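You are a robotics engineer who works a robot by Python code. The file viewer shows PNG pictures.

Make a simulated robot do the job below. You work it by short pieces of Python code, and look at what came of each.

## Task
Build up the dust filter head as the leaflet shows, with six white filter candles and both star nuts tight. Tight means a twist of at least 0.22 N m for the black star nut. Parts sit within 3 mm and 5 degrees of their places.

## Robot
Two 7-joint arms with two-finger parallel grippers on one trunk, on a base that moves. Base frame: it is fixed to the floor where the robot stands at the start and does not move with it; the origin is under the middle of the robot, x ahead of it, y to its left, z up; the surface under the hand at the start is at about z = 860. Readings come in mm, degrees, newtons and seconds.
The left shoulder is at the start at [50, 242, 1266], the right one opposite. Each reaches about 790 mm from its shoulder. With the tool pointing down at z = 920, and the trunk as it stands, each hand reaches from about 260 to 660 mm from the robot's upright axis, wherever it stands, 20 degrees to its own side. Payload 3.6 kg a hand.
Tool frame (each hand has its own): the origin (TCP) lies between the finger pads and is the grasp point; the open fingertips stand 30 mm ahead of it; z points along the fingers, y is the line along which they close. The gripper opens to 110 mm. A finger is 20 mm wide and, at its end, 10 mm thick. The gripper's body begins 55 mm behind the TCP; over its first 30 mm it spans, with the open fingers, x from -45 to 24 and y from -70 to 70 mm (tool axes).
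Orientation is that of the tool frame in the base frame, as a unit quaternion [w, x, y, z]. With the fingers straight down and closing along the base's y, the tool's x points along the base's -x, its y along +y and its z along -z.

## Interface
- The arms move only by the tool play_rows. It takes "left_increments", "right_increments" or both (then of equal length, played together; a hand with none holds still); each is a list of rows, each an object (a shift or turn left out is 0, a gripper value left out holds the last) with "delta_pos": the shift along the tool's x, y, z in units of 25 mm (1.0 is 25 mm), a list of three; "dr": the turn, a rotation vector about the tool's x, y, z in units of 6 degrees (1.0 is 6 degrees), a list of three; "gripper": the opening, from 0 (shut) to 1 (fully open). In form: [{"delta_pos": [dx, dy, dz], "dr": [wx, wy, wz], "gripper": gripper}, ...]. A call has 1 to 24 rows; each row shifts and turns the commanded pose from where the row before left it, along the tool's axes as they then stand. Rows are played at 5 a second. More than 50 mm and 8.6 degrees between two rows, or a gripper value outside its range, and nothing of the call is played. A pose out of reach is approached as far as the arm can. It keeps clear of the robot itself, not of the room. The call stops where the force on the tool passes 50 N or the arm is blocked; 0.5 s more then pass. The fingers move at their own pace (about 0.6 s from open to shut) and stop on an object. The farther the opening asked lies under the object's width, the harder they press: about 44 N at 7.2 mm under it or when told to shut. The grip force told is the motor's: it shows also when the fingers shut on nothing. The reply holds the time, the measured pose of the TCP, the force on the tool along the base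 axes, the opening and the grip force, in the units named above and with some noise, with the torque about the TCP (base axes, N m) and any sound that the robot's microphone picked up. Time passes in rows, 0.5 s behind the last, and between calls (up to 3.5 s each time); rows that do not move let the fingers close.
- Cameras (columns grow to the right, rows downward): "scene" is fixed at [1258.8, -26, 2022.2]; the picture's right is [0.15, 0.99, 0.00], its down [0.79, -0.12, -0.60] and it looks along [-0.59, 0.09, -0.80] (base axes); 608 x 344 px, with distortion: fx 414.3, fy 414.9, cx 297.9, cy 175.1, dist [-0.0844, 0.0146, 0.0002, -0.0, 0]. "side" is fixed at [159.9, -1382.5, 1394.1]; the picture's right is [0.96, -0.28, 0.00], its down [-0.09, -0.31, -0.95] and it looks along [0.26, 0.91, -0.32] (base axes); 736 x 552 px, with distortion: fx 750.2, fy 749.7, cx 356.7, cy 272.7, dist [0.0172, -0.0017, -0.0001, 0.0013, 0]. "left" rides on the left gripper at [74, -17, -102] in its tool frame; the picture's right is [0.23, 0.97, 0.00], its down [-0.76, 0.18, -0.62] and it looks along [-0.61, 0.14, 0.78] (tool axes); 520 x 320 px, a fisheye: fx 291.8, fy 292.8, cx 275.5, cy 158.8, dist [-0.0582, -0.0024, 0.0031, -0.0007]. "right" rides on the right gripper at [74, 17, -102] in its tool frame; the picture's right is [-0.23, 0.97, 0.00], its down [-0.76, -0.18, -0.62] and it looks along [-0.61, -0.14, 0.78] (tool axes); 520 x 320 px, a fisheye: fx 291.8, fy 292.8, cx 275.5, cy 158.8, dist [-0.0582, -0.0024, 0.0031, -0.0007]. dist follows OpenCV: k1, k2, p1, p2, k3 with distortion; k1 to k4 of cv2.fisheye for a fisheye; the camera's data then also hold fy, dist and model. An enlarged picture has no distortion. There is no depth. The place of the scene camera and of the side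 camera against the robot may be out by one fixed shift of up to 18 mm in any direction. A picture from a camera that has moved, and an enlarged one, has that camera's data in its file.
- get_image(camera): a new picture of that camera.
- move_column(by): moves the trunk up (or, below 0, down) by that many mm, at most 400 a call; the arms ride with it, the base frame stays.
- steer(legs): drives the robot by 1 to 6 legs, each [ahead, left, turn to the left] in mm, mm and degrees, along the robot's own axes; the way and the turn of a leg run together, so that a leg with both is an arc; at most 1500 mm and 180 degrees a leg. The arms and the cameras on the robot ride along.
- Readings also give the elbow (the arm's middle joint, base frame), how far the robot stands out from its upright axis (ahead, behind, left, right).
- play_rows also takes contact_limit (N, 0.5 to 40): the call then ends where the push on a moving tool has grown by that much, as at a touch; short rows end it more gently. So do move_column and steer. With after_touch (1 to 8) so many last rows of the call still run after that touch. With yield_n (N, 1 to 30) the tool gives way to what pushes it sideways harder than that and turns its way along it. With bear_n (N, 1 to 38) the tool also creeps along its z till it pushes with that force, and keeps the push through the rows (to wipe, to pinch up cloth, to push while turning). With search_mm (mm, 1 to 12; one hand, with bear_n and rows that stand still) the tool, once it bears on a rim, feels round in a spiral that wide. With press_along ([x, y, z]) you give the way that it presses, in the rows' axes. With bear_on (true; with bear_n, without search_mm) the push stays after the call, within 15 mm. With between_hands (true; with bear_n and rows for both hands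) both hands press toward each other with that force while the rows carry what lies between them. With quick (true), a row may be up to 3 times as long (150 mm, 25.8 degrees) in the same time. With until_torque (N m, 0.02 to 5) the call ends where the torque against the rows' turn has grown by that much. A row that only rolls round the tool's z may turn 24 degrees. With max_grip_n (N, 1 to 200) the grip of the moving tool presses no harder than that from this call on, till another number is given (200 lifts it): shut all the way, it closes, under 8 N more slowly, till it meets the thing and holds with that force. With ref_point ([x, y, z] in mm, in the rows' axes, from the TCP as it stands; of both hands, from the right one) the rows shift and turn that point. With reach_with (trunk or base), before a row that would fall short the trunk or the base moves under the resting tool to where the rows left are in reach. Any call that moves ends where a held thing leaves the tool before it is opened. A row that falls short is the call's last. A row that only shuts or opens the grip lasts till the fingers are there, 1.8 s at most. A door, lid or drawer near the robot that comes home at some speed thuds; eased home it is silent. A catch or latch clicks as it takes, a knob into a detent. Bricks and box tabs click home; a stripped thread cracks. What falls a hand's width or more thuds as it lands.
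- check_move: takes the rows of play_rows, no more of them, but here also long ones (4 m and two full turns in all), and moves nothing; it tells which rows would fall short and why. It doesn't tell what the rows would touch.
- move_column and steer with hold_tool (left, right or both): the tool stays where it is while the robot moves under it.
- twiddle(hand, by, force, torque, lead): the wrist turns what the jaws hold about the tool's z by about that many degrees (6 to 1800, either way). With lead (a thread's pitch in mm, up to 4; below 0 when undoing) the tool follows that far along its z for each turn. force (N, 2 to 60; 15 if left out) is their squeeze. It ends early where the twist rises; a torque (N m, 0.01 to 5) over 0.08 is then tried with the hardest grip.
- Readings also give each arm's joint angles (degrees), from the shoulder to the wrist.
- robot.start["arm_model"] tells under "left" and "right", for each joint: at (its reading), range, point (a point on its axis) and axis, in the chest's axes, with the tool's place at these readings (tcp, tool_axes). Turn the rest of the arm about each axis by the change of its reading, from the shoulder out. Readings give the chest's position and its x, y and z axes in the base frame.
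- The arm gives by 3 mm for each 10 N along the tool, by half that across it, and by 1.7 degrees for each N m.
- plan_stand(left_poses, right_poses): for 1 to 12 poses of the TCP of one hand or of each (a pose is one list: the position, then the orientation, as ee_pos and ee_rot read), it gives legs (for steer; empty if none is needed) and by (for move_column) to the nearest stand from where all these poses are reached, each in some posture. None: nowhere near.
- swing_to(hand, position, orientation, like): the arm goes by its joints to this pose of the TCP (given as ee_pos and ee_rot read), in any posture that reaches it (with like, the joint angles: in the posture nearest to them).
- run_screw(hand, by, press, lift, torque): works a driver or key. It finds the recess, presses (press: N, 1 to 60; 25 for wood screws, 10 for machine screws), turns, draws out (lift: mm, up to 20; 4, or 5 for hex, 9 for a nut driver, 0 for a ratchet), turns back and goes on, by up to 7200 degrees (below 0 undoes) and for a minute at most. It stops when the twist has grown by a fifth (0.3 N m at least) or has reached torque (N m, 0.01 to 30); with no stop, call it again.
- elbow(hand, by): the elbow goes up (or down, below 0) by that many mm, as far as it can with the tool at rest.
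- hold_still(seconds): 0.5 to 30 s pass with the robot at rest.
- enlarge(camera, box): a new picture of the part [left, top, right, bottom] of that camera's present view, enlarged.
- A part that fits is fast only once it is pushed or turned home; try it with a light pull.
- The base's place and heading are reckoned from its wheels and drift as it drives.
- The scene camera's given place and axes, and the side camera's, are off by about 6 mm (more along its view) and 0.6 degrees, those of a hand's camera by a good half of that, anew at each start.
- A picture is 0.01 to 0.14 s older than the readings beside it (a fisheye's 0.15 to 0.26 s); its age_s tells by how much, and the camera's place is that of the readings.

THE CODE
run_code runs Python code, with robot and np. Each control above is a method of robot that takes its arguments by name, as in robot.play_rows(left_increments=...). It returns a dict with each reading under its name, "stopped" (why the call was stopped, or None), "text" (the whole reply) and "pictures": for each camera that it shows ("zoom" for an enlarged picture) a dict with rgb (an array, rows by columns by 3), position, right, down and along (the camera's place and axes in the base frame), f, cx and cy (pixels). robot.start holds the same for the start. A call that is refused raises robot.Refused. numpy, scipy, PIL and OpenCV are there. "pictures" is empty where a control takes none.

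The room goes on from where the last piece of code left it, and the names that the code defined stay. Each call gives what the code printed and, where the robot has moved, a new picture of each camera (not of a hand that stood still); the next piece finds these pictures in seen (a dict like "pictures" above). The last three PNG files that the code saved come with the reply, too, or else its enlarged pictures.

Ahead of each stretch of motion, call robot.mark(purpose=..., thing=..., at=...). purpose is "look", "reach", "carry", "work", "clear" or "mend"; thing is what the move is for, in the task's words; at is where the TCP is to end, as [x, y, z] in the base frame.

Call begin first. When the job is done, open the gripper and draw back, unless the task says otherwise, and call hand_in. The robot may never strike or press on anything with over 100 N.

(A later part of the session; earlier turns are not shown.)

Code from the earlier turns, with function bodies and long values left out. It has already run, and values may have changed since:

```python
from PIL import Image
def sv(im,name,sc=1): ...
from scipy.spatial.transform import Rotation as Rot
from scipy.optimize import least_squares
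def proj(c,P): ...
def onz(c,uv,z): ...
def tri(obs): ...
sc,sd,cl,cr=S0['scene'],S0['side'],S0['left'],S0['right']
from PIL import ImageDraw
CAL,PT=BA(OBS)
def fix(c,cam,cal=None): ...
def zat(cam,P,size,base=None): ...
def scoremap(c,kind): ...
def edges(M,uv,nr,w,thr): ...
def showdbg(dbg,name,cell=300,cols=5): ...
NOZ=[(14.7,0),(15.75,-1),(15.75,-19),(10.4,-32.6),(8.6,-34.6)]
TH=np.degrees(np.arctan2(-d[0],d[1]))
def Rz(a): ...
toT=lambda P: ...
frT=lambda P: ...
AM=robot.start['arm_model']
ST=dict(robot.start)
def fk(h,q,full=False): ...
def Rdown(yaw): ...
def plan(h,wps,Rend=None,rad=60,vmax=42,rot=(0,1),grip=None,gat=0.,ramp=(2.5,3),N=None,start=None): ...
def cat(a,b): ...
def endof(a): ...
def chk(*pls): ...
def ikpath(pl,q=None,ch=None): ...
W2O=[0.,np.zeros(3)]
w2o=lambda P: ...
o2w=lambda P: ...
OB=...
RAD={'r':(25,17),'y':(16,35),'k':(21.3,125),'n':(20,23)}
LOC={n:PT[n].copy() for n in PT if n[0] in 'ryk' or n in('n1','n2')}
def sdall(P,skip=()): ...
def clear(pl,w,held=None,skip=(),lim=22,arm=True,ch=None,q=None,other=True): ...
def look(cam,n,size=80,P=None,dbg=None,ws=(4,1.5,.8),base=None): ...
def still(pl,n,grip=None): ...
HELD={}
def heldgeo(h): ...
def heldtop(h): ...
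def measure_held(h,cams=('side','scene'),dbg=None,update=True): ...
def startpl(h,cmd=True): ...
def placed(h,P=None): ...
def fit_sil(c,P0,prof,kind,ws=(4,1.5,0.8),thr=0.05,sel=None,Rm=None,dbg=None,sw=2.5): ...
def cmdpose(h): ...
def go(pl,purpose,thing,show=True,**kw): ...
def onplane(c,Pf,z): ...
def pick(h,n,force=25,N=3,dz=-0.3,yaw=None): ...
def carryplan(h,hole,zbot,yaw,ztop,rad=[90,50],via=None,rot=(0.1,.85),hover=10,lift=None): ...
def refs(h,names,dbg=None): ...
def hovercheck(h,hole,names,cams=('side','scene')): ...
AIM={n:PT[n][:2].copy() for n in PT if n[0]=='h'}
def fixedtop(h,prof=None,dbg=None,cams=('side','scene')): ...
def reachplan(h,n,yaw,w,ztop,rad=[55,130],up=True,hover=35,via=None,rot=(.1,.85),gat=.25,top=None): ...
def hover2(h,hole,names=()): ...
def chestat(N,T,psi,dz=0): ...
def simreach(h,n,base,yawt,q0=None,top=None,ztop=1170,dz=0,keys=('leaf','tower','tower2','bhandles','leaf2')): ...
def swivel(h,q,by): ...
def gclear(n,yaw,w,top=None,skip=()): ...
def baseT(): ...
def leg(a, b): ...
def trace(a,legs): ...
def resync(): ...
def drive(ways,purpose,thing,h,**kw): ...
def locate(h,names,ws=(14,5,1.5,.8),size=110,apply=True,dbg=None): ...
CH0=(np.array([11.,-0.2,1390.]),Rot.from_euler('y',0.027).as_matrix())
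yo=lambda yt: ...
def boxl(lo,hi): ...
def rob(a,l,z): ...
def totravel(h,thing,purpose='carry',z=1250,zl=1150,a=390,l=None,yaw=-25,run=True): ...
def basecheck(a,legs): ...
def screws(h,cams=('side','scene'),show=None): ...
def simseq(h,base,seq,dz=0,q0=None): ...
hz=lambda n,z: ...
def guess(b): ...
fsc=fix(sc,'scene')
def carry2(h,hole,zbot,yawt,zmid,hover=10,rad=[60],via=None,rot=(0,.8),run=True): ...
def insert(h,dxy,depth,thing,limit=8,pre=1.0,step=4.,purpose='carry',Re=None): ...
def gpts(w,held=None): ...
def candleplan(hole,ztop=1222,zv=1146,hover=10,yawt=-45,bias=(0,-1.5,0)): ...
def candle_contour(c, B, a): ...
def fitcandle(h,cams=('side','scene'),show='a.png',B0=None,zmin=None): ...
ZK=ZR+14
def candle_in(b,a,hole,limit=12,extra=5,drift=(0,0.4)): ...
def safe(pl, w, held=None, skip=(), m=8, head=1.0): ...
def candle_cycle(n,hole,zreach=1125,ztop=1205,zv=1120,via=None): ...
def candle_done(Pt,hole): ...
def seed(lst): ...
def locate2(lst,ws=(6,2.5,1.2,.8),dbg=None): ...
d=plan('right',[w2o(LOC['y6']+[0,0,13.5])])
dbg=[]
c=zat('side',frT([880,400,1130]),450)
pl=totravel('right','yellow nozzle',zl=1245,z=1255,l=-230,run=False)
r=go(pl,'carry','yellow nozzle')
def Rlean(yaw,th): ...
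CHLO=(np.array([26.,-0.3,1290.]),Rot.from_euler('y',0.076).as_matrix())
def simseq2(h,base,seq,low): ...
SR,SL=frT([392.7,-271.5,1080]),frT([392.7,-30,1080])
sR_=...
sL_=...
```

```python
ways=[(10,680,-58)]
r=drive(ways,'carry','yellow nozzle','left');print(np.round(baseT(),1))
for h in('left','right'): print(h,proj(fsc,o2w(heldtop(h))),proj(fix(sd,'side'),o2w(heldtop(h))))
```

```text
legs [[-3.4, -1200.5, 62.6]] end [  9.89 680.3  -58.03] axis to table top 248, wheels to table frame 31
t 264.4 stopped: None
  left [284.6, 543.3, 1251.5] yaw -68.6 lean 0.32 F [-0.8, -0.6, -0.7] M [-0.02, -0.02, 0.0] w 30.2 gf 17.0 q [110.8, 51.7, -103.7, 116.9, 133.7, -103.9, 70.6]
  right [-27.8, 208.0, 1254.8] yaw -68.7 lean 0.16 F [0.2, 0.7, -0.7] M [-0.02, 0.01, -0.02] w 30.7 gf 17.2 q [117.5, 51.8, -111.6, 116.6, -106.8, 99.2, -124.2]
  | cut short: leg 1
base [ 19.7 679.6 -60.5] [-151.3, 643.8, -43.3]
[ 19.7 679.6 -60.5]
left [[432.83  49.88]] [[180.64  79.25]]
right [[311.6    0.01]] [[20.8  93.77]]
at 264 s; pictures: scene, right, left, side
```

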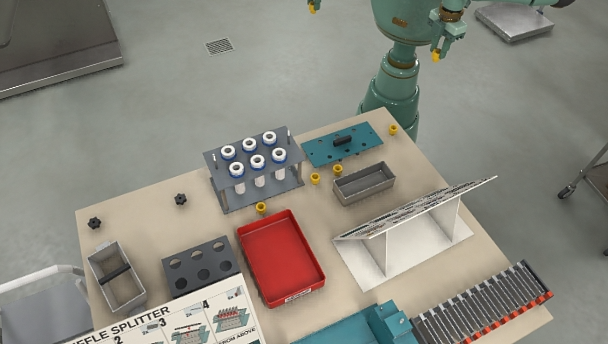

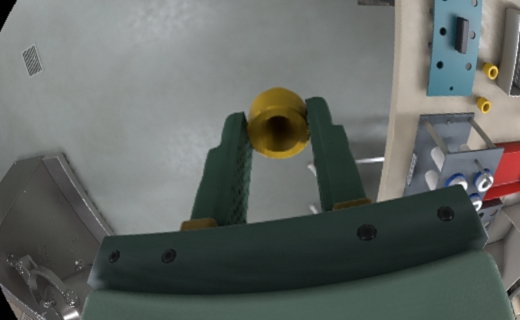

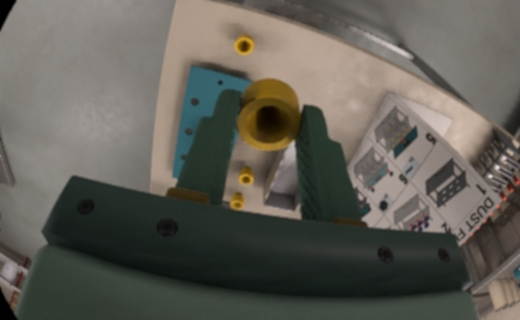

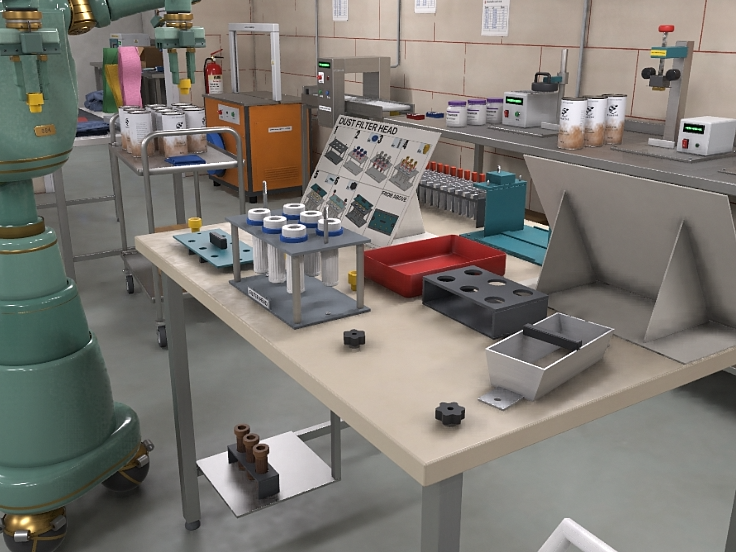

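```python
seed([('left','y4',(244,46)),('left','y3',(247,176)),('left','y2',(237,202)),('right','y3',(490,72)),('right','y2',(483,105))])
dbg=[];locate2([('left','y4'),('left','y3'),('left','y2')],dbg=dbg)
a=baseT();ways=[(50,-130,2)];legs=[leg(a,ways[0])];basecheck(a,legs);print(trace(a,legs)[::10].round(0))
```

```text
seed [ -1.41  -3.22 -10.47] [-2.62  5.13 -3.05 -4.1  -2.62 -2.07  3.3   2.46  5.   -1.42]
   left y4 seen at [ 2.74 -3.57] (0.01, 0.05, 90)
   left y3 seen at [ 5.1  -2.08] (0.04, 0.06, 81)
   left y2 seen at [ 6.14 -2.1 ] (-0.01, 0.09, 77)
W2O [ -0.85   4.26 -16.86] [ 0.03 -0.08  0.1  -0.08 -0.12  0.16] base [ 23.1 678.3 -58.5]
legs [[425.8, -732.9, 60.5]] end [  49.98 -130.01    2.  ] axis to table top 205, wheels to table frame 71
[[  23.  678.  -59.]
 [ -33.  549.  -48.]
 [ -65.  411.  -38.]
 [ -73.  271.  -28.]
 [ -56.  130.  -18.]
 [ -14.   -4.   -8.]
 [  50. -130.    2.]]
at 264 s; pictures: 731_zoom.png, 733_zoom.png, 735_zoom.png
```

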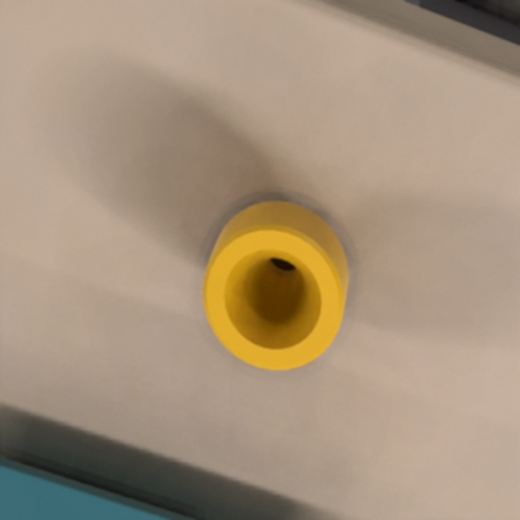

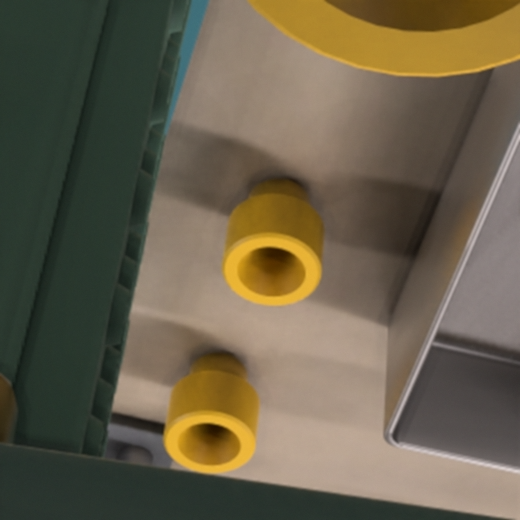

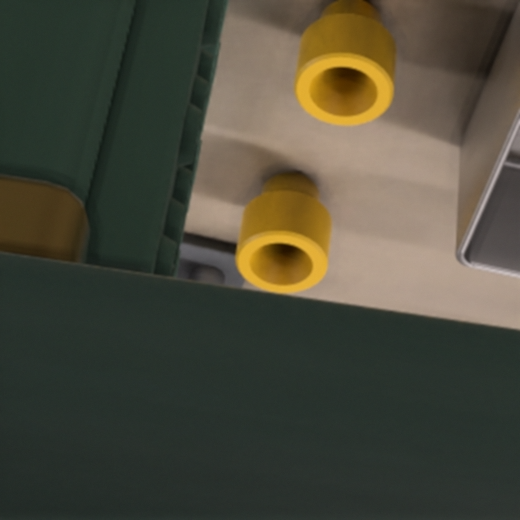

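```python
ways=[(48,-132,2)]
r=drive(ways,'carry','yellow nozzle','left');guess(ways[-1])
fsd=fix(sd,'side')
for h in('left','right'): print(h,proj(fsc,o2w(heldtop(h))),proj(fsd,o2w(heldtop(h))))
```

```text
legs [[424.9, -735.7, 60.5]] end [  47.96 -131.96    2.  ] axis to table top 207, wheels to table frame 74
t 269.9 stopped: None
  left [407.5, 203.5, 1251.7] yaw -9.9 lean 0.26 F [-0.4, 0.6, -0.1] M [-0.02, -0.02, 0.01] w 30.2 gf 16.8 q [110.8, 51.7, -103.7, 116.9, 133.7, -103.9, 70.6]
  right [532.1, -238.2, 1254.1] yaw -9.8 lean 0.23 F [0.0, 0.2, 0.2] M [-0.02, -0.02, -0.02] w 30.7 gf 16.9 q [117.5, 51.8, -111.6, 116.6, -106.8, 99.2, -124.2]
  | cut short: leg 1
base [  56.8 -121.3    0.4] [90.9, -119.0, 15.6]
guess [np.float64(-2.452919736131191), array([13.21, -1.99,  0.  ])]
left [[337.73  84.39]] [[249.55  89.84]]
right [[179.81 136.94]] [[377.51 108.36]]
at 270 s; pictures: scene, right, left, side
```

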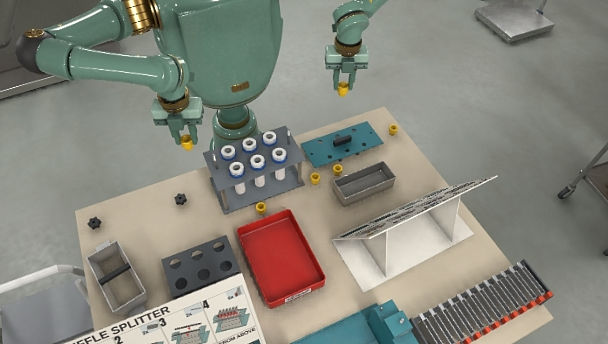

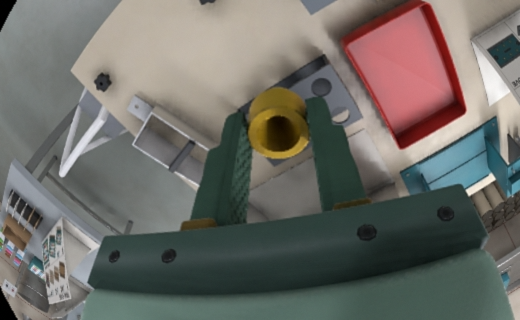

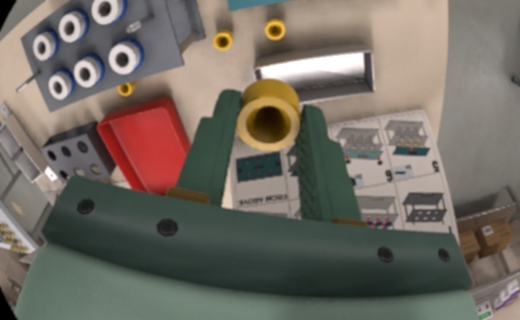

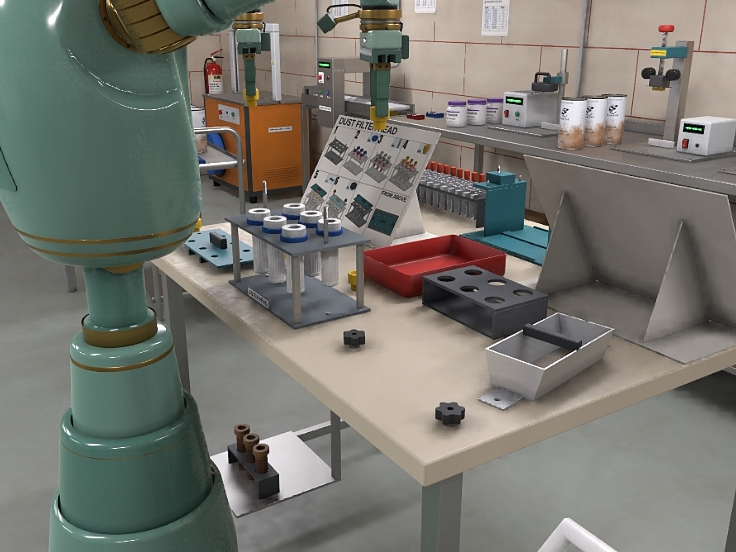

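```python
A=[];B=[];dbg=[]
for h,uv in(('right',(187,142.5)),('left',(343,89))):
    Po=heldtop(h);P=onz(fsc,uv,Po[2]-14)[0]+[0,0,14];obs=[]
    for cam in('scene','side'):
        c=zat(cam,P,90);f=fit_sil(c,P,NOZ,'yellow',ws=(6,3,1.2,.7),dbg=dbg)
        if f: obs.append((c,proj(c,f[0])[0]));print(cam,f[0]-P,f[1:])
    Pt,e=tri(obs);print(h,Pt,e,'z diff',Pt[2]-Po[2]);A.append(Pt[:2]);B.append(Po[:2])
A,B=np.array(A),np.array(B)
s=least_squares(lambda x:(A@Rz(x[0])[:2,:2].T+x[1:]-B).ravel(),[0,0,0]);print(s.x,s.fun);W2O[0]=s.x[0];W2O[1]=np.r_[s.x[1:],0];print(np.round(baseT(),1))
locate('left',['y2','y3','kN3','kN2','kN1','kF2'],ws=(4,1.5,.8),dbg=dbg,apply=False);locate('right',['n1'],ws=(4,1.5,.8),dbg=dbg,apply=False)
showdbg(dbg,'a.png',280)
for h in('left','right'): screws(h)
```

```text
scene [ 0.04  0.45 -0.14] (0.0, 0.09, 60)
side [-0.09 -0.07 -0.86] (-0.11, 0.14, 51)
right [ 535.21 -197.65 1237.88] [0.3, 0.3] z diff -0.7341277871114471
scene [-0.43 -1.56 -0.05] (0.02, 0.15, 55)
side [-1.15  0.06 -1.24] (-0.12, 0.17, 66)
left [ 389.45  236.34 1233.24] [0.1, 0.1] z diff -1.045075811403649
[ -3.02   6.26 -11.98] [-0.02  0.08  0.02 -0.08]
[  58.3 -123.3    2.6]
   y2 seen at [1.03 1.23] (0.04, 0.06, 74)
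   y3 seen at [0.63 1.15] (0.11, 0.09, 74)
   kN3 seen at [0.48 1.1 ] (0.16, 0.04, 90)
   kN2 seen at [0.89 1.19] (0.19, 0.05, 90)
   kN1 seen at [1.09 1.09] (0.21, 0.04, 82)
   kF2 seen at [0.92 1.12] (0.19, 0.05, 86)
W2O [ -2.97   7.13 -11.18] res [-0.27 -0.07  0.06  0.    0.37  0.04  0.01 -0.03 -0.14  0.08 -0.   -0.02]
   n1 seen at [ 0.55 -0.1 ] (0.06, 0.02, 90)
W2O [ -3.02   6.81 -12.08] res [ 0. -0.]
   side 2 screws; offset [-0.32  0.15  2.06] score 0.35
   scene 4 screws; offset [-0.58 -0.08  0.68] score 0.35
   true - derived (world) [-0.08 -0.26  1.71]
   side 2 screws; offset [-0.42  0.26  1.89] score 0.35
   scene 4 screws; offset [-0.84 -0.14  0.89] score 0.35
   true - derived (world) [-0.29  0.1   1.75]
at 270 s; pictures: a.png
```

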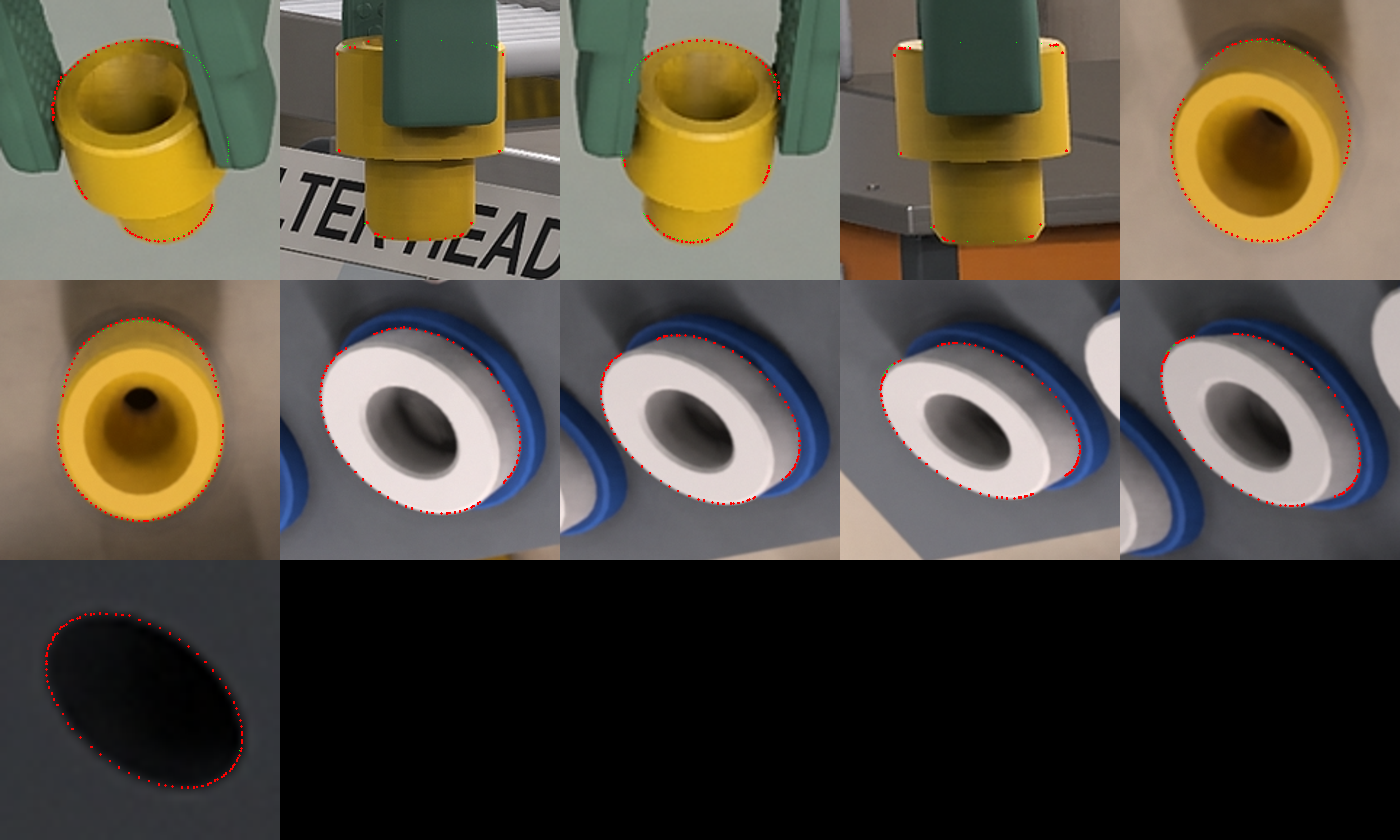

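```python
def rev_contour(c,B,a,shape):
    v=B+a*10-c['position'];v=v-a*(v@a);v/=np.linalg.norm(v);s=np.cross(a,v);X=[];Nn=[];Tg=[]
    for r_,z0,z1 in shape['sides']:
        for z in np.arange(z0,z1+.01,1.2):
            for sg in(1,-1): X.append(B+a*z+s*sg*r_);Nn.append(s*sg);Tg.append(a)
    for r_,z_,side,span in shape['arcs']:
        for t in np.radians(np.arange(-span,span+1,7.)):
            u=-v*np.cos(t)*side+s*np.sin(t);X.append(B+a*z_+u*r_);Nn.append(u);Tg.append(np.cross(a,u))
    return np.array(X),np.array(Nn),np.array(Tg)
def fit_rev(B,shape,cams=('side','scene'),a0=(0,0,1),show='a.png',ws=(3,1.8,1,.6),size=70,tilt=.3,thr=.025):
    B=np.array(B,float);a0=np.array(a0,float);C=[zat(cam,B+[0,0,15],size) for cam in cams];Ms=[scoremap(c,'rgb') for c in C];x=np.zeros(5)
    def st(x): a=a0+[x[3]/100,x[4]/100,0];return B+x[:3],a/np.linalg.norm(a)
    def mod(c,x):
        b,a=st(x);X,Nn,tg=rev_contour(c,b,a,shape);uv=proj(c,X);t2=proj(c,X+tg*.1)-uv
        n2=np.c_[t2[:,1],-t2[:,0]];n2/=np.linalg.norm(n2,axis=1)[:,None];return uv,n2
    for w in ws:
        D=[]
        for c,M in zip(C,Ms):
            ppm=c['f']/((B-c['position'])@c['along']);uv,n2=mod(c,x);E,ok=edges(M,uv,n2,max(w*ppm,2),thr);D.append((c,E,ok,n2,ppm))
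        fs=max(w/6,.12)
        def f(x):
            r=np.concatenate([((mod(c,x)[0]-E)*n2).sum(1)[ok]/ppm for c,E,ok,n2,ppm in D]);return np.r_[fs*np.sign(r)*np.sqrt(np.log1p((r/fs)**2)),x*[.02,.02,.02,tilt,tilt]]
        x=least_squares(f,x).x
    b,a=st(x);ims=[];inl=[]
    for c,E,ok,n2,ppm in D:
        uv=mod(c,x)[0];r=((uv-E)*n2).sum(1)/ppm;g=ok&(abs(r)<.3);inl.append((int(g.sum()),len(g)))
        ce=(uv.max(0)+uv.min(0))/2;hh=(uv.max(0)-uv.min(0)).max()*.95;bx=[int(ce[0]-hh),int(ce[1]-hh*.85)];n=int(2*hh);s=600/n
        im=Image.fromarray(c['rgb']).crop((bx[0],bx[1],bx[0]+n,bx[1]+n)).resize((600,600),Image.BICUBIC);d=ImageDraw.Draw(im)
        for u,k in zip((uv+.5-bx)*s-.5,g): d.ellipse([u[0]-1,u[1]-1,u[0]+1,u[1]+1],fill=(255,0,0) if k else (0,255,0))
        ims.append(im)
    W=Image.new('RGB',(600*len(ims),600))
    for k,i in enumerate(ims): W.paste(i,(600*k,0))
    if show: W.save(show)
    print('   bottom',b,'minus guess',b-B,'lean/100',a[:2]*100,'inliers',inl);return b,a
NOZS=dict(sides=[(15.6,17,32),(10.15,3,11)],arcs=[(15.6,15.6,1,75),(10.15,1.8,1,70),(14.7,34.4,1,60),(14.7,34.4,-1,60)])
for h in('right','left'):
    n,o=HELD[h];HELD[h]=(n,o+[0,0,2.4]);measure_held(h,cams=())
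    b,a=fit_rev(o2w(heldtop(h))-[0,0,32.8],NOZS,show='a.png' if h=='right' else 'b.png')
pl=carry2('right','hN1',ZK,-60,1185,rad=[60],hover=9)
```

```text
held in tool [-1.42 -0.27 16.68] was [ 0.31  0.02 16.68] (0.07, 0.1, 76)
   bottom [ 535.12 -197.83 1202.74] minus guess [-1.8   0.39 -0.68] lean/100 [-0.33  0.23] inliers [(32, 119), (55, 119)]
held in tool [-1.23  0.04 18.24] was [ 0.48 -0.15 18.24] (0.09, 0.09, 60)
   bottom [ 390.17  236.3  1198.52] minus guess [-0.99 -0.11 -0.57] lean/100 [-0.44 -0.1 ] inliers [(50, 119), (54, 119)]
  q end [  89.   32. -113.  128. -132.   86.  -43.] ikerr 0.0
  rows 10 clear: [(9.0, 'held', 'kF1', 'row 10.0'), (223, 'hand', 'other hand', '')]
every row is in reach
at 270 s; pictures: scene, side, a.png, b.png
```

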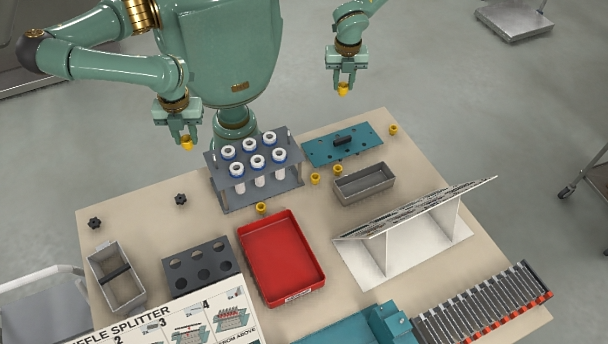

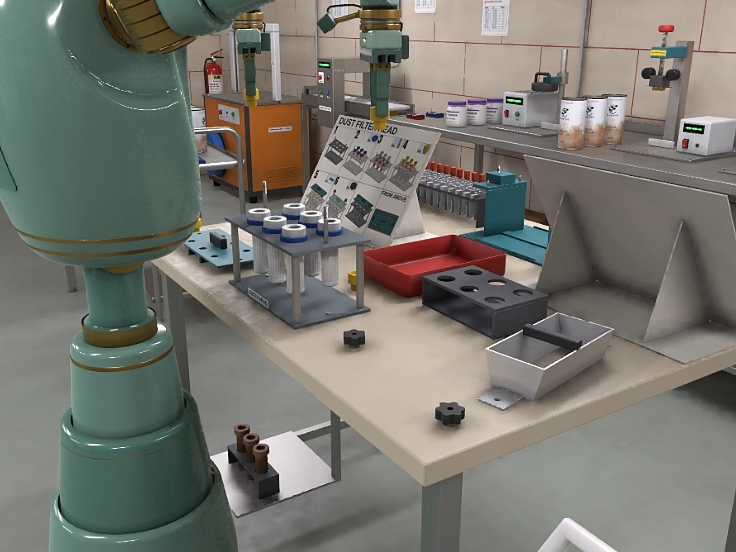

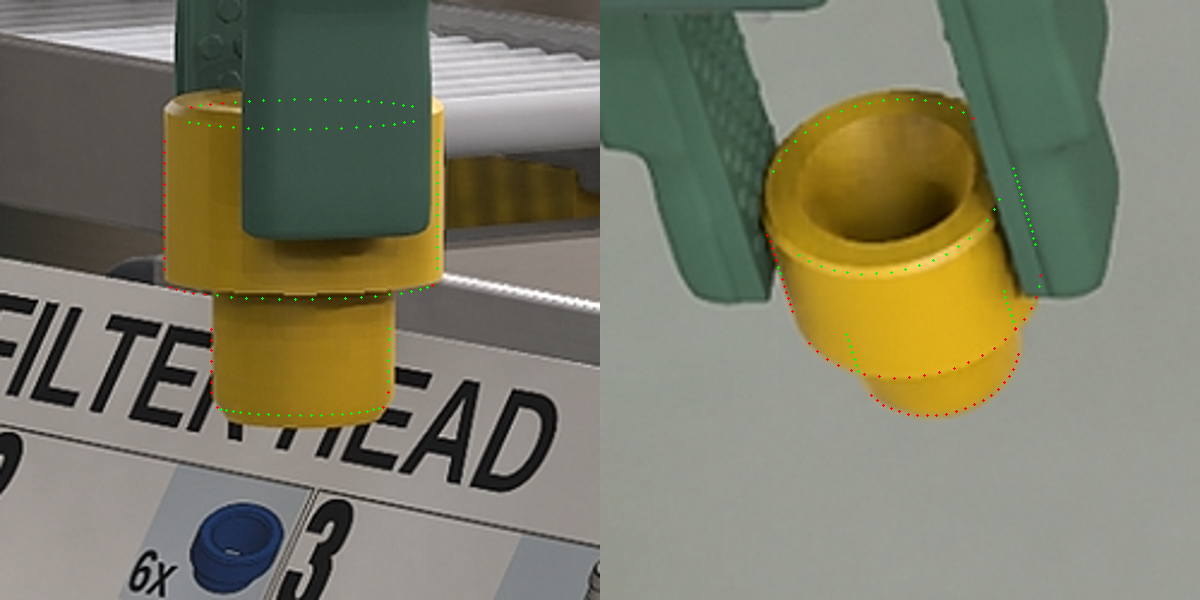

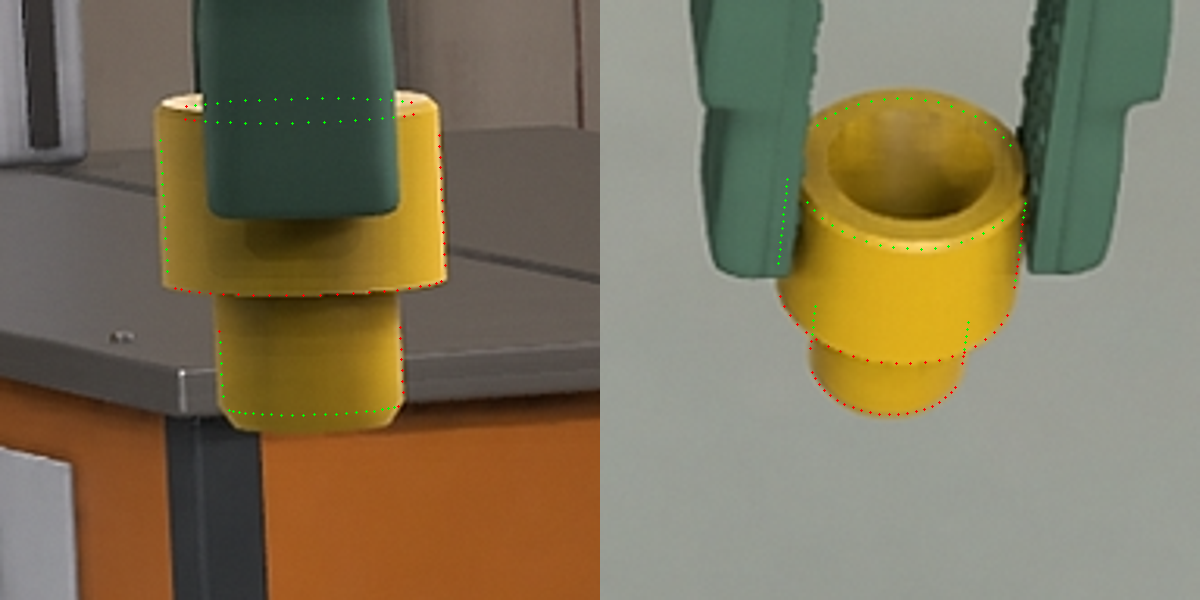

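```python
NOZ=[(14.9,0),(15.9,-1),(15.9,-20),(10.45,-34),(8.6,-36)];RAD['y']=(15.9,36)
NOZS=dict(sides=[(15.92,17,33),(10.45,3,11)],arcs=[(15.92,16,1,75),(10.45,2,1,70),(14.9,36,1,60),(14.9,36,-1,60)])
for h in('right','left'):
    n,o=HELD[h];HELD[h]=(n,o-[0,0,1.3]);measure_held(h,cams=())
    b,a=fit_rev(o2w(heldtop(h))-[0,0,34.5],NOZS,show='a.png' if h=='right' else 'b.png');print('top z - hand',b[2]+36-heldtop(h)[2])
pl=carry2('right','hN1',ZK,-60,1185,rad=[60],hover=9)
```

```text
held in tool [-0.59 -0.14 15.38] was [-1.42 -0.27 15.38] (-0.11, 0.05, 67)
   bottom [ 535.38 -197.58 1202.91] minus guess [-0.74  0.42 -0.1 ] lean/100 [-0.32  0.43] inliers [(67, 121), (92, 121)]
top z - hand 1.3961207548106813
held in tool [-0.53 -0.02 16.94] was [-1.23  0.04 16.94] (-0.08, 0.07, 55)
   bottom [ 389.83  236.33 1198.17] minus guess [-0.61 -0.1  -0.52] lean/100 [-0.46 -0.02] inliers [(76, 121), (79, 121)]
top z - hand 0.9793318244901457
  q end [  89.   32. -113.  128. -132.   86.  -43.] ikerr 0.0
  rows 10 clear: [(9.0, 'held', 'kF1', 'row 10.0'), (224, 'hand', 'other hand', '')]
every row is in reach
at 270 s; pictures: scene, side, a.png, b.png
```

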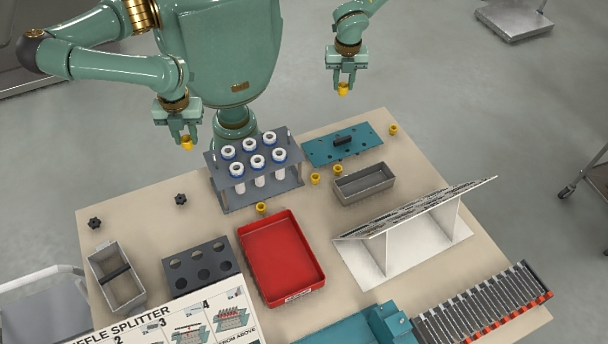

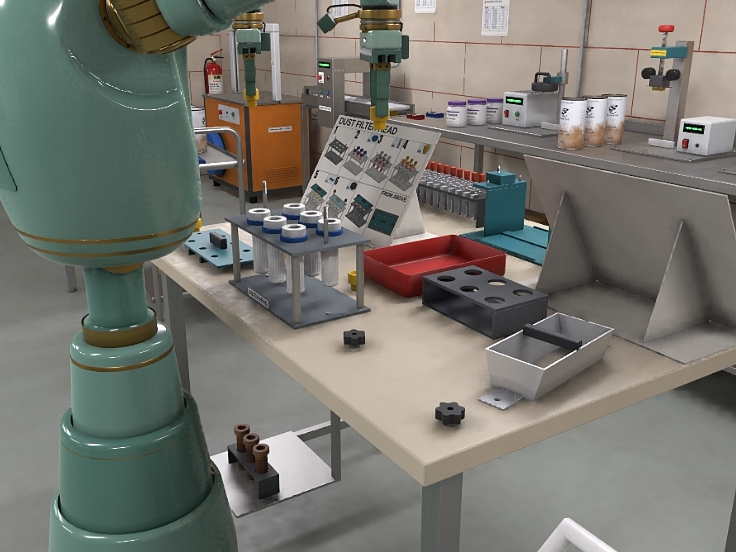

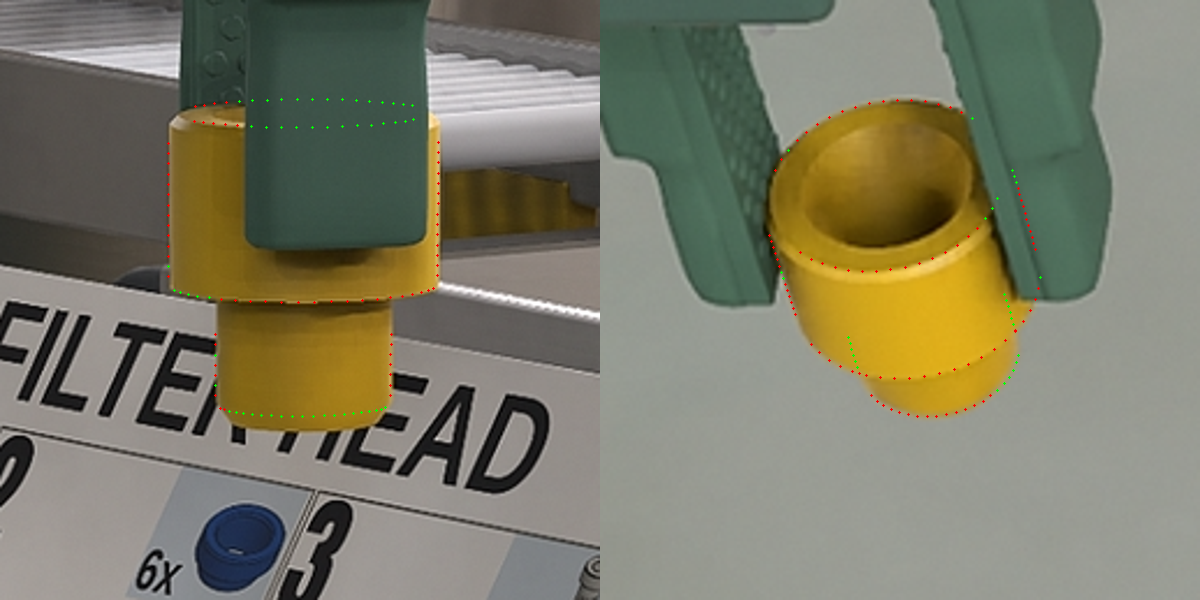

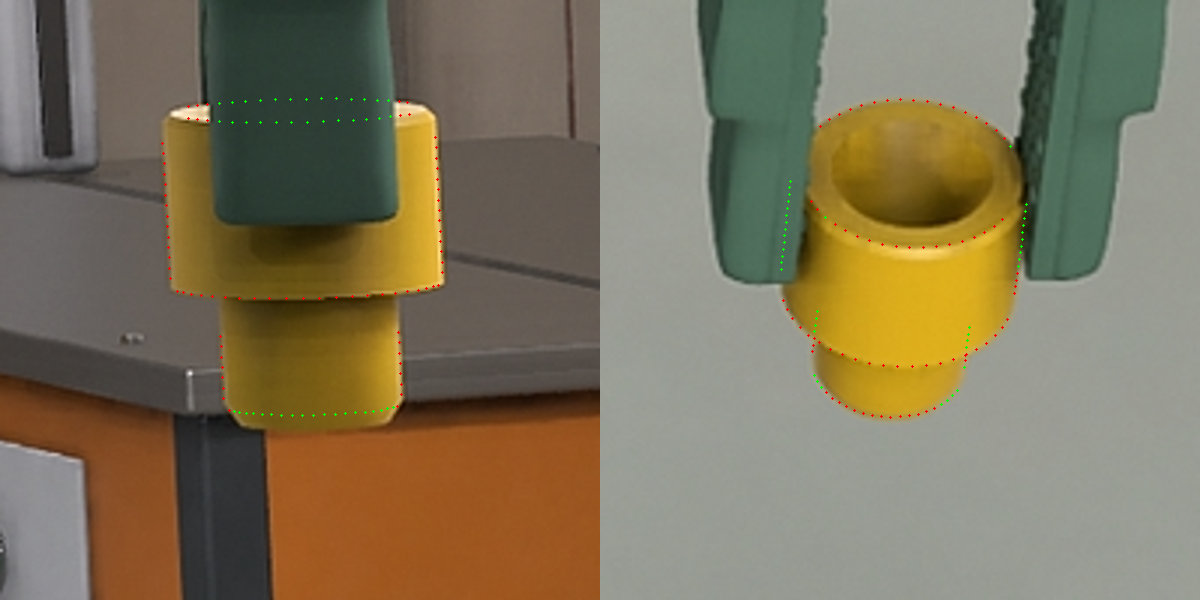

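```python
pl=carry2('right','hN1',ZK,-60,1185,rad=[60],hover=9)
pl=still(pl,2);safe(pl,ST['right_grip_width'],heldgeo('right'),skip=('y6',))
go(pl,'carry','yellow nozzle')
h='right';b,a=fit_rev(o2w(heldtop(h))-[0,0,36],NOZS);print('aim',AIM['hN1'],PT['hN1'],'d',AIM['hN1']-b[:2])
print({k:v for k,v in OB.items() if k not in ('leaf2b',)})
```

```text
q end [  89.   32. -113.  128. -132.   86.  -43.] ikerr 0.0
  rows 10 clear: [(9.0, 'held', 'kF1', 'row 10.0'), (224, 'hand', 'other hand', '')]
every row is in reach
t 272.4 stopped: None
  right [404.7, -148.1, 1087.1] yaw -46.7 lean 0.16 F [-0.3, 0.7, -0.6] M [-0.02, 0.01, 0.0] w 30.7 gf 16.7 q [89.4, 32.2, -112.4, 128.3, -131.8, 86.8, -44.1]
  | right joints allow a turn about the tool's z of: [240.0, -150.0]
  err to aim [array([ 0.58, -1.45,  1.25])] true-cmd [array([ 0.58, -1.45,  1.25])]
   bottom [ 403.43 -113.7  1035.79] minus guess [-0.48  1.56  0.84] lean/100 [0.67 0.57] inliers [(78, 121), (67, 121)]
aim [ 403.23 -113.83] [ 401.67 -113.55 1001.62] d [-0.2  -0.13]
{'table': ('b', [255, -747, 800], [1189, 442, 861.6]), 'frame': ('b', [312, -296, 861], [473, -8, 1001.3]), 'sL': ('c', [392.7, -30], 4, 1000, 1068), 'sR': ('c', [392.7, -272], 4, 1000, 1068), 'rack': ('b', [570, -515, 861], [704, -315, 917]), 'tin': ('b', [525, 67, 861], [606, 267, 917]), 'tray': ('b', [564, -283, 861], [830, -100, 911]), 'plate': ('b', [311, 47, 861], [431, 324, 883]), 'handle': ('b', [362, 153, 861], [380, 218, 908]), 'leaf': ('s', [696, -22, 862], [678, 398, 862], [845, -15, 1126], 4), 'leafg': ('b', [760, 55, 861], [865, 335, 960]), 'leaf2': ('s', [802, -327, 1126], [802, -750, 1126], [950, -327, 862], 4), 'hopper': ('b', [470, -735, 861], [720, -595, 945]), 'tower': ('b', [966, -55, 861], [1100, 4, 992]), 'tower2': ('b', [1003, -55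, 861], [1065, 4, 1033]), 'sbase': ('b', [930, -330, 861], [1130, 4, 870]), 'brack': ('b', [1019, 40, 861], [1145, 432, 946]), 'bhandles': ('b', [1125, 40, 861], [1170, 432, 975])}
at 272 s; pictures: scene, right, side, a.png
```

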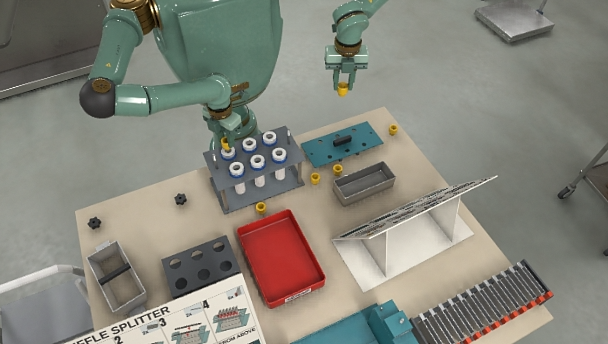

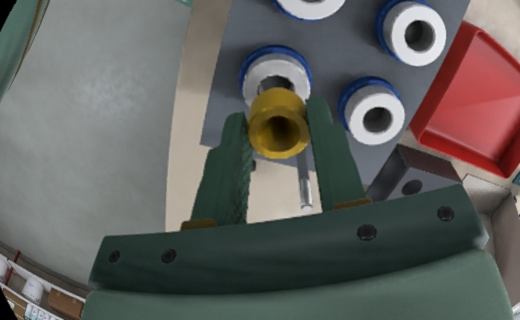

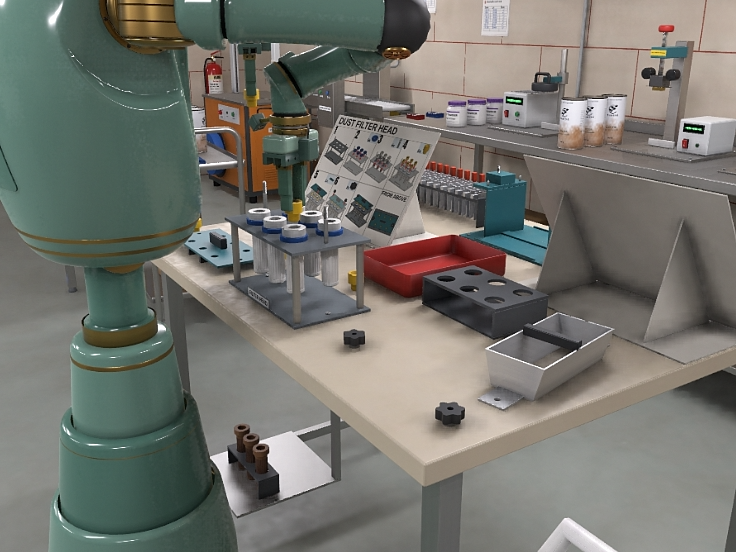

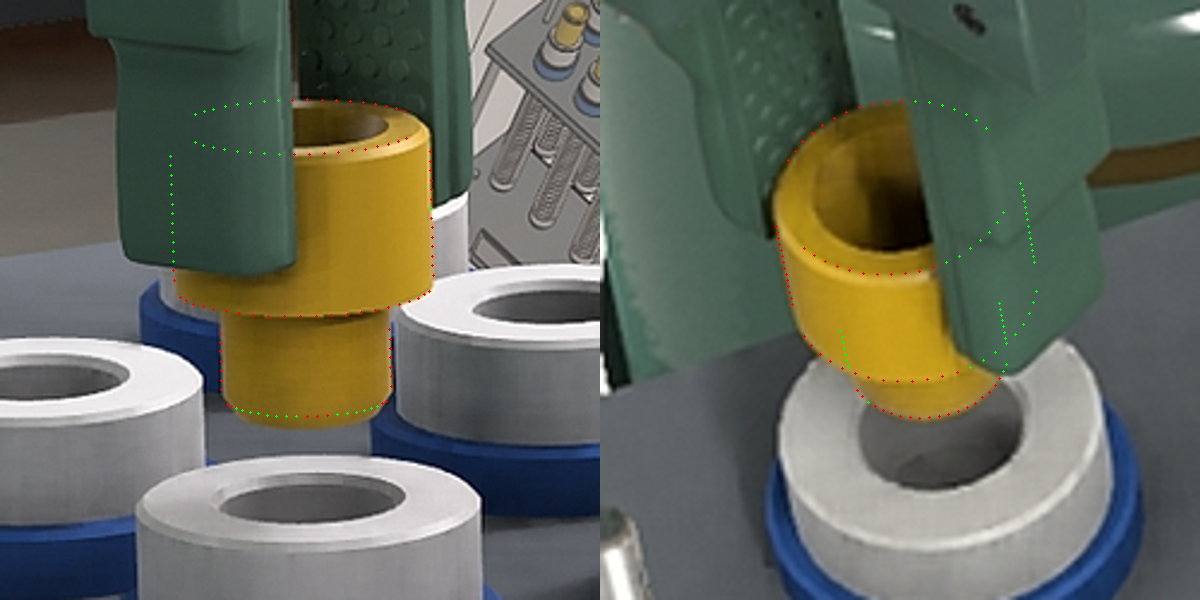

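```python
def nozin(h,hole,b,bias=.4,extra=4,limit=9):
    d=AIM[hole]+bias*(PT[hole][:2]-AIM[hole])-b[:2];d=(Rz(W2O[0])@np.r_[d,0])[:2]
    print('shift',d);r=insert(h,d,b[2]+16-ZK+extra,'yellow nozzle',pre=4,step=4,limit=limit)
    b2,a2=fit_rev(np.r_[AIM[hole],o2w(heldtop(h))[2]-36+1],NOZS);print('top z',b2[2]+36,'off hole',b2[:2]-PT[hole][:2]);return b2
b2=nozin('right','hN1',b)
```

```text
shift [-0.82  0.02]
t 274.7 stopped: stopped in row 8 (right hand): the force on the tool changed by as much as was asked; the commanded pose now lies on the row's line, as far along as the tool got
  right [405.3, -146.8, 1060.5] yaw -46.7 lean 0.23 F [0.2, 0.1, 0.8] M [0.01, -0.01, 0.01] w 30.7 gf 17.1 q [86.1, 31.4, -114.4, 125.9, -135.1, 84.5, -43.2]
  | right joints allow a turn about the tool's z of: [240.0, -150.0] / stopped in row 8 (right hand): the force on the tool changed by as much as was asked; the commanded pose now lies on the row's line, as far along as the tool got
  err to aim [array([-0.13,  0.71,  4.19])] true-cmd [array([0., 0., 0.])]
   bottom [ 403.51 -113.36 1008.78] minus guess [ 0.28  0.47 -0.27] lean/100 [0.43 0.46] inliers [(58, 121), (61, 121)]
top z 1044.7816302409385 off hole [1.84 0.18]
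at 275 s; pictures: scene, right, side, a.png
```

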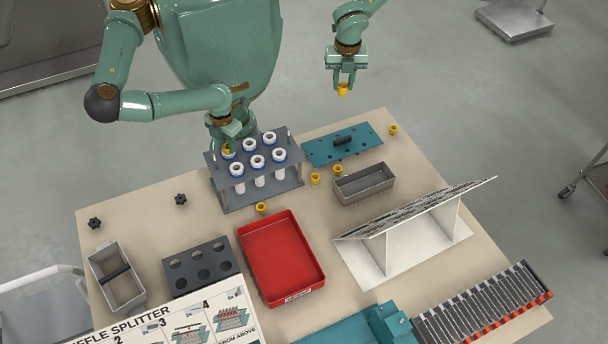

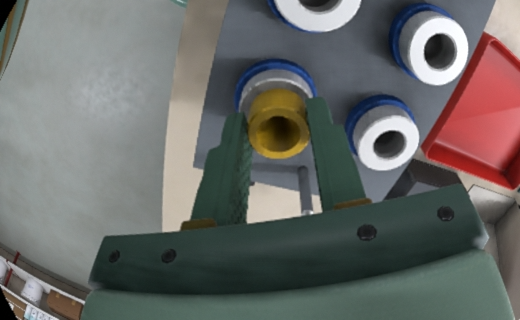

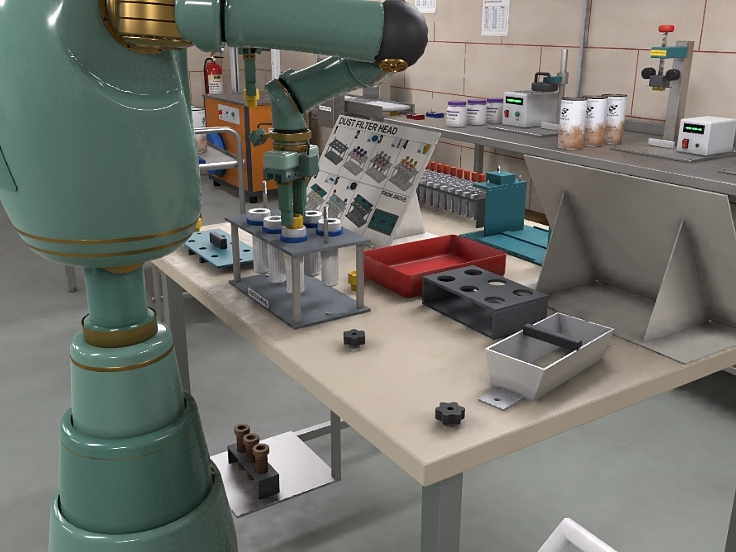

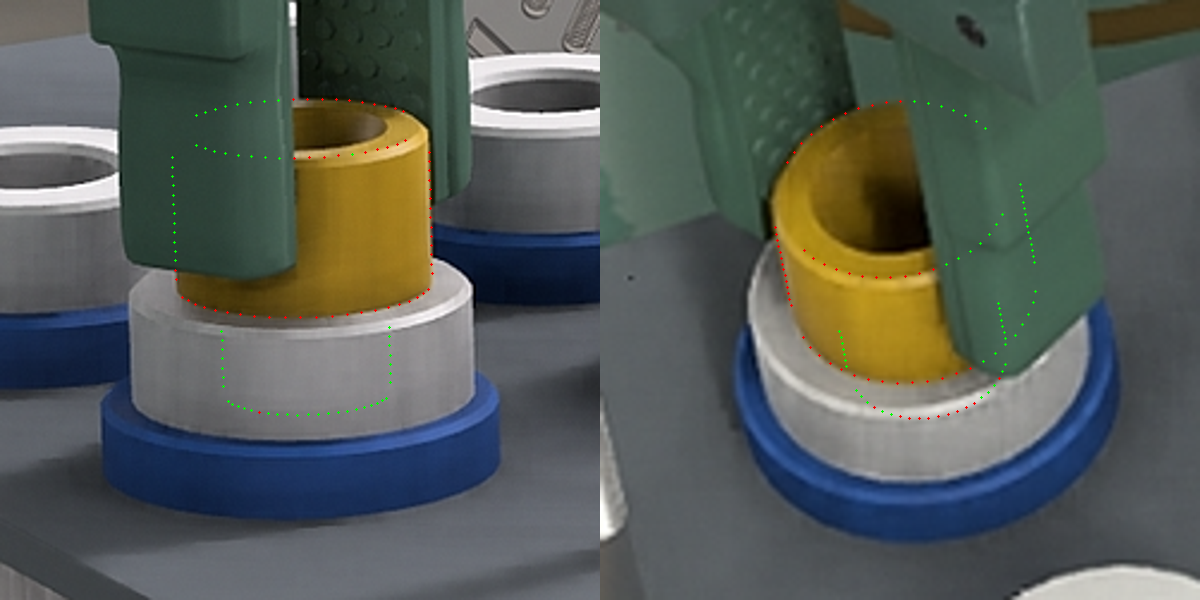

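```python
placed('right',b2+[0,0,36]);print(LOC['y6'])
def leanpose(n,yawt,lean,ox,zt=13.5):
    # TCP so that the nozzle's top middle lies at tool x=ox, z~zt
    R=Rlean(yo(yawt),lean);return w2o(LOC[n])-R@np.array([ox,0,zt]),R
for lean in (8,11,14):
  for ox in (0,-2,-4):
    T,R=leanpose('y1',-180,lean,ox)
    res=[]
    for g,X in gpts(48).items():
        for ax in ('tool',):
            A=np.concatenate([X@R.T+T-R[:,2]*z for z in range(0,200,10)])
            for k,d in sdall(A,('y1','table')).items():
                if d.min()<30: res.append((round(float(d.min()),1),g,k))
    print(lean,ox,toT(o2w(T)),toT(LOC['y1']),sorted(res))
print(toT(R[:,0]@Rz(W2O[0])),toT(R[:,2]@Rz(W2O[0])))
```

```text
[ 403.51 -113.36 1044.78]
8 0 [ 513.72 -180.96  911.26] [ 511.84 -180.96  897.89] [(3.8, 'body', 'frame'), (26.3, 'body', 'r2'), (26.6, 'fing', 'frame'), (29.8, 'body', 'r5')]
8 -2 [ 515.7  -180.96  910.98] [ 511.84 -180.96  897.89] [(5.8, 'body', 'frame'), (28.2, 'body', 'r2'), (28.6, 'fing', 'frame')]
8 -4 [ 517.68 -180.96  910.7 ] [ 511.84 -180.96  897.89] [(7.8, 'body', 'frame')]
11 0 [ 514.42 -180.96  911.14] [ 511.84 -180.96  897.89] [(7.7, 'body', 'frame'), (25.9, 'fing', 'frame')]
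11 -2 [ 516.38 -180.96  910.76] [ 511.84 -180.96  897.89] [(9.7, 'body', 'frame'), (27.8, 'fing', 'frame')]
11 -4 [ 518.35 -180.96  910.38] [ 511.84 -180.96  897.89] [(11.7, 'body', 'frame'), (29.8, 'fing', 'frame')]
14 0 [ 515.11 -180.96  910.99] [ 511.84 -180.96  897.89] [(11.8, 'body', 'frame'), (25.1, 'fing', 'frame')]
14 -2 [ 517.05 -180.96  910.51] [ 511.84 -180.96  897.89] [(13.7, 'body', 'frame'), (27.1, 'fing', 'frame')]
14 -4 [ 518.99 -180.96  910.02] [ 511.84 -180.96  897.89] [(15.6, 'body', 'frame'), (29.0, 'fing', 'frame')]
[ 0.97  0.   -0.24] [-0.24 -0.   -0.97]
at 275 s; pictures: none, as the robot has not moved
```

```python
h='right';T,R=leanpose('y1',-180,12,-3);p,R0=cmdpose(h)
H=T-R[:,2]*35;U_=T-R[:,2]*215
a=still(startpl(h),1,46)
pl=cat(a,plan(h,[p+[0,0,62],U_,H],R,grip=48,gat=.3,rot=(.08,.66),start=endof(a),rad=[35,70],ramp=(2.5,3.5)));pl=still(pl,1)
clear(pl,46,skip=('y6',));d=plan(h,[T],start=endof(pl));clear(d,48,skip=('y1','table'),other=False,q=ikpath(pl)[-1][0]);print(chk(cat(pl,d)))
print(np.round(toT(o2w(pl['P']))));print([x[0].round(0) for x in ikpath(pl)][::4])
```

```text
q end [  65.    9.  -95.   53. -124.   90.   22.] ikerr 0.0
  rows 31 clear: [(4.8, 'fing', 'kF1', 'row 0.0'), (18.7, 'fing', 'r1', 'row 0.0'), (19.1, 'fing', 'y1', 'row 30.0'), (20.4, 'body', 'frame', 'row 30.0'), (21.0, 'fing', 'kN1', 'row 0.0'), (191, 'hand', 'other hand', '')]
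  q end [  61.    6.  -95.   47. -124.   86.   20.] ikerr 0.0
  rows 1 clear: [(12.0, 'body', 'frame', 'row 1.0')]
every row is in reach
[[ 355. -221. 1059.]
 [ 355. -221. 1059.]
 [ 355. -221. 1064.]
 [ 355. -221. 1073.]
 [ 355. -221. 1089.]
 [ 358. -220. 1104.]
 [ 368. -219. 1116.]
 [ 382. -216. 1121.]
 [ 397. -213. 1121.]
 [ 412. -210. 1121.]
 [ 428. -207. 1121.]
 [ 443. -204. 1121.]
 [ 458. -201. 1121.]
 [ 473. -198. 1121.]
 [ 488. -195. 1121.]
 [ 503. -192. 1121.]
 [ 518. -189. 1118.]
 [ 532. -186. 1112.]
 [ 543. -184. 1101.]
 [ 549. -182. 1087.]
 [ 550. -181. 1072.]
 [ 549. -181. 1057.]
 [ 545. -181. 1041.]
 [ 542. -181. 1026.]
 [ 539. -181. 1011.]
 [ 536. -181.  996.]
 [ 533. -181.  981.]
 [ 529. -181.  966.]
 [ 527. -181.  955.]
 [ 526. -181.  948.]
 [ 525. -181.  945.]
 [ 525. -181.  945.]]
[array([  86.,   31., -115.,  126., -135.,   85.,  -43.]), array([  89.,   32., -112.,  129., -132.,   87.,  -44.]), array([  90.,   31., -105.,  120., -125.,   96.,  -27.]), array([  88.,   26., -100.,  102., -122.,  101.,  -12.]), array([  85.,   20.,  -97.,   81., -120.,  105.,    4.]), array([  78.,   14.,  -94.,   64., -121.,  103.,   21.]), array([  72.,   12.,  -94.,   61., -123.,   97.,   22.]), array([  66.,    9.,  -95.,   55., -124.,   91.,   22.])]
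at 275 s; pictures: scene, side
```

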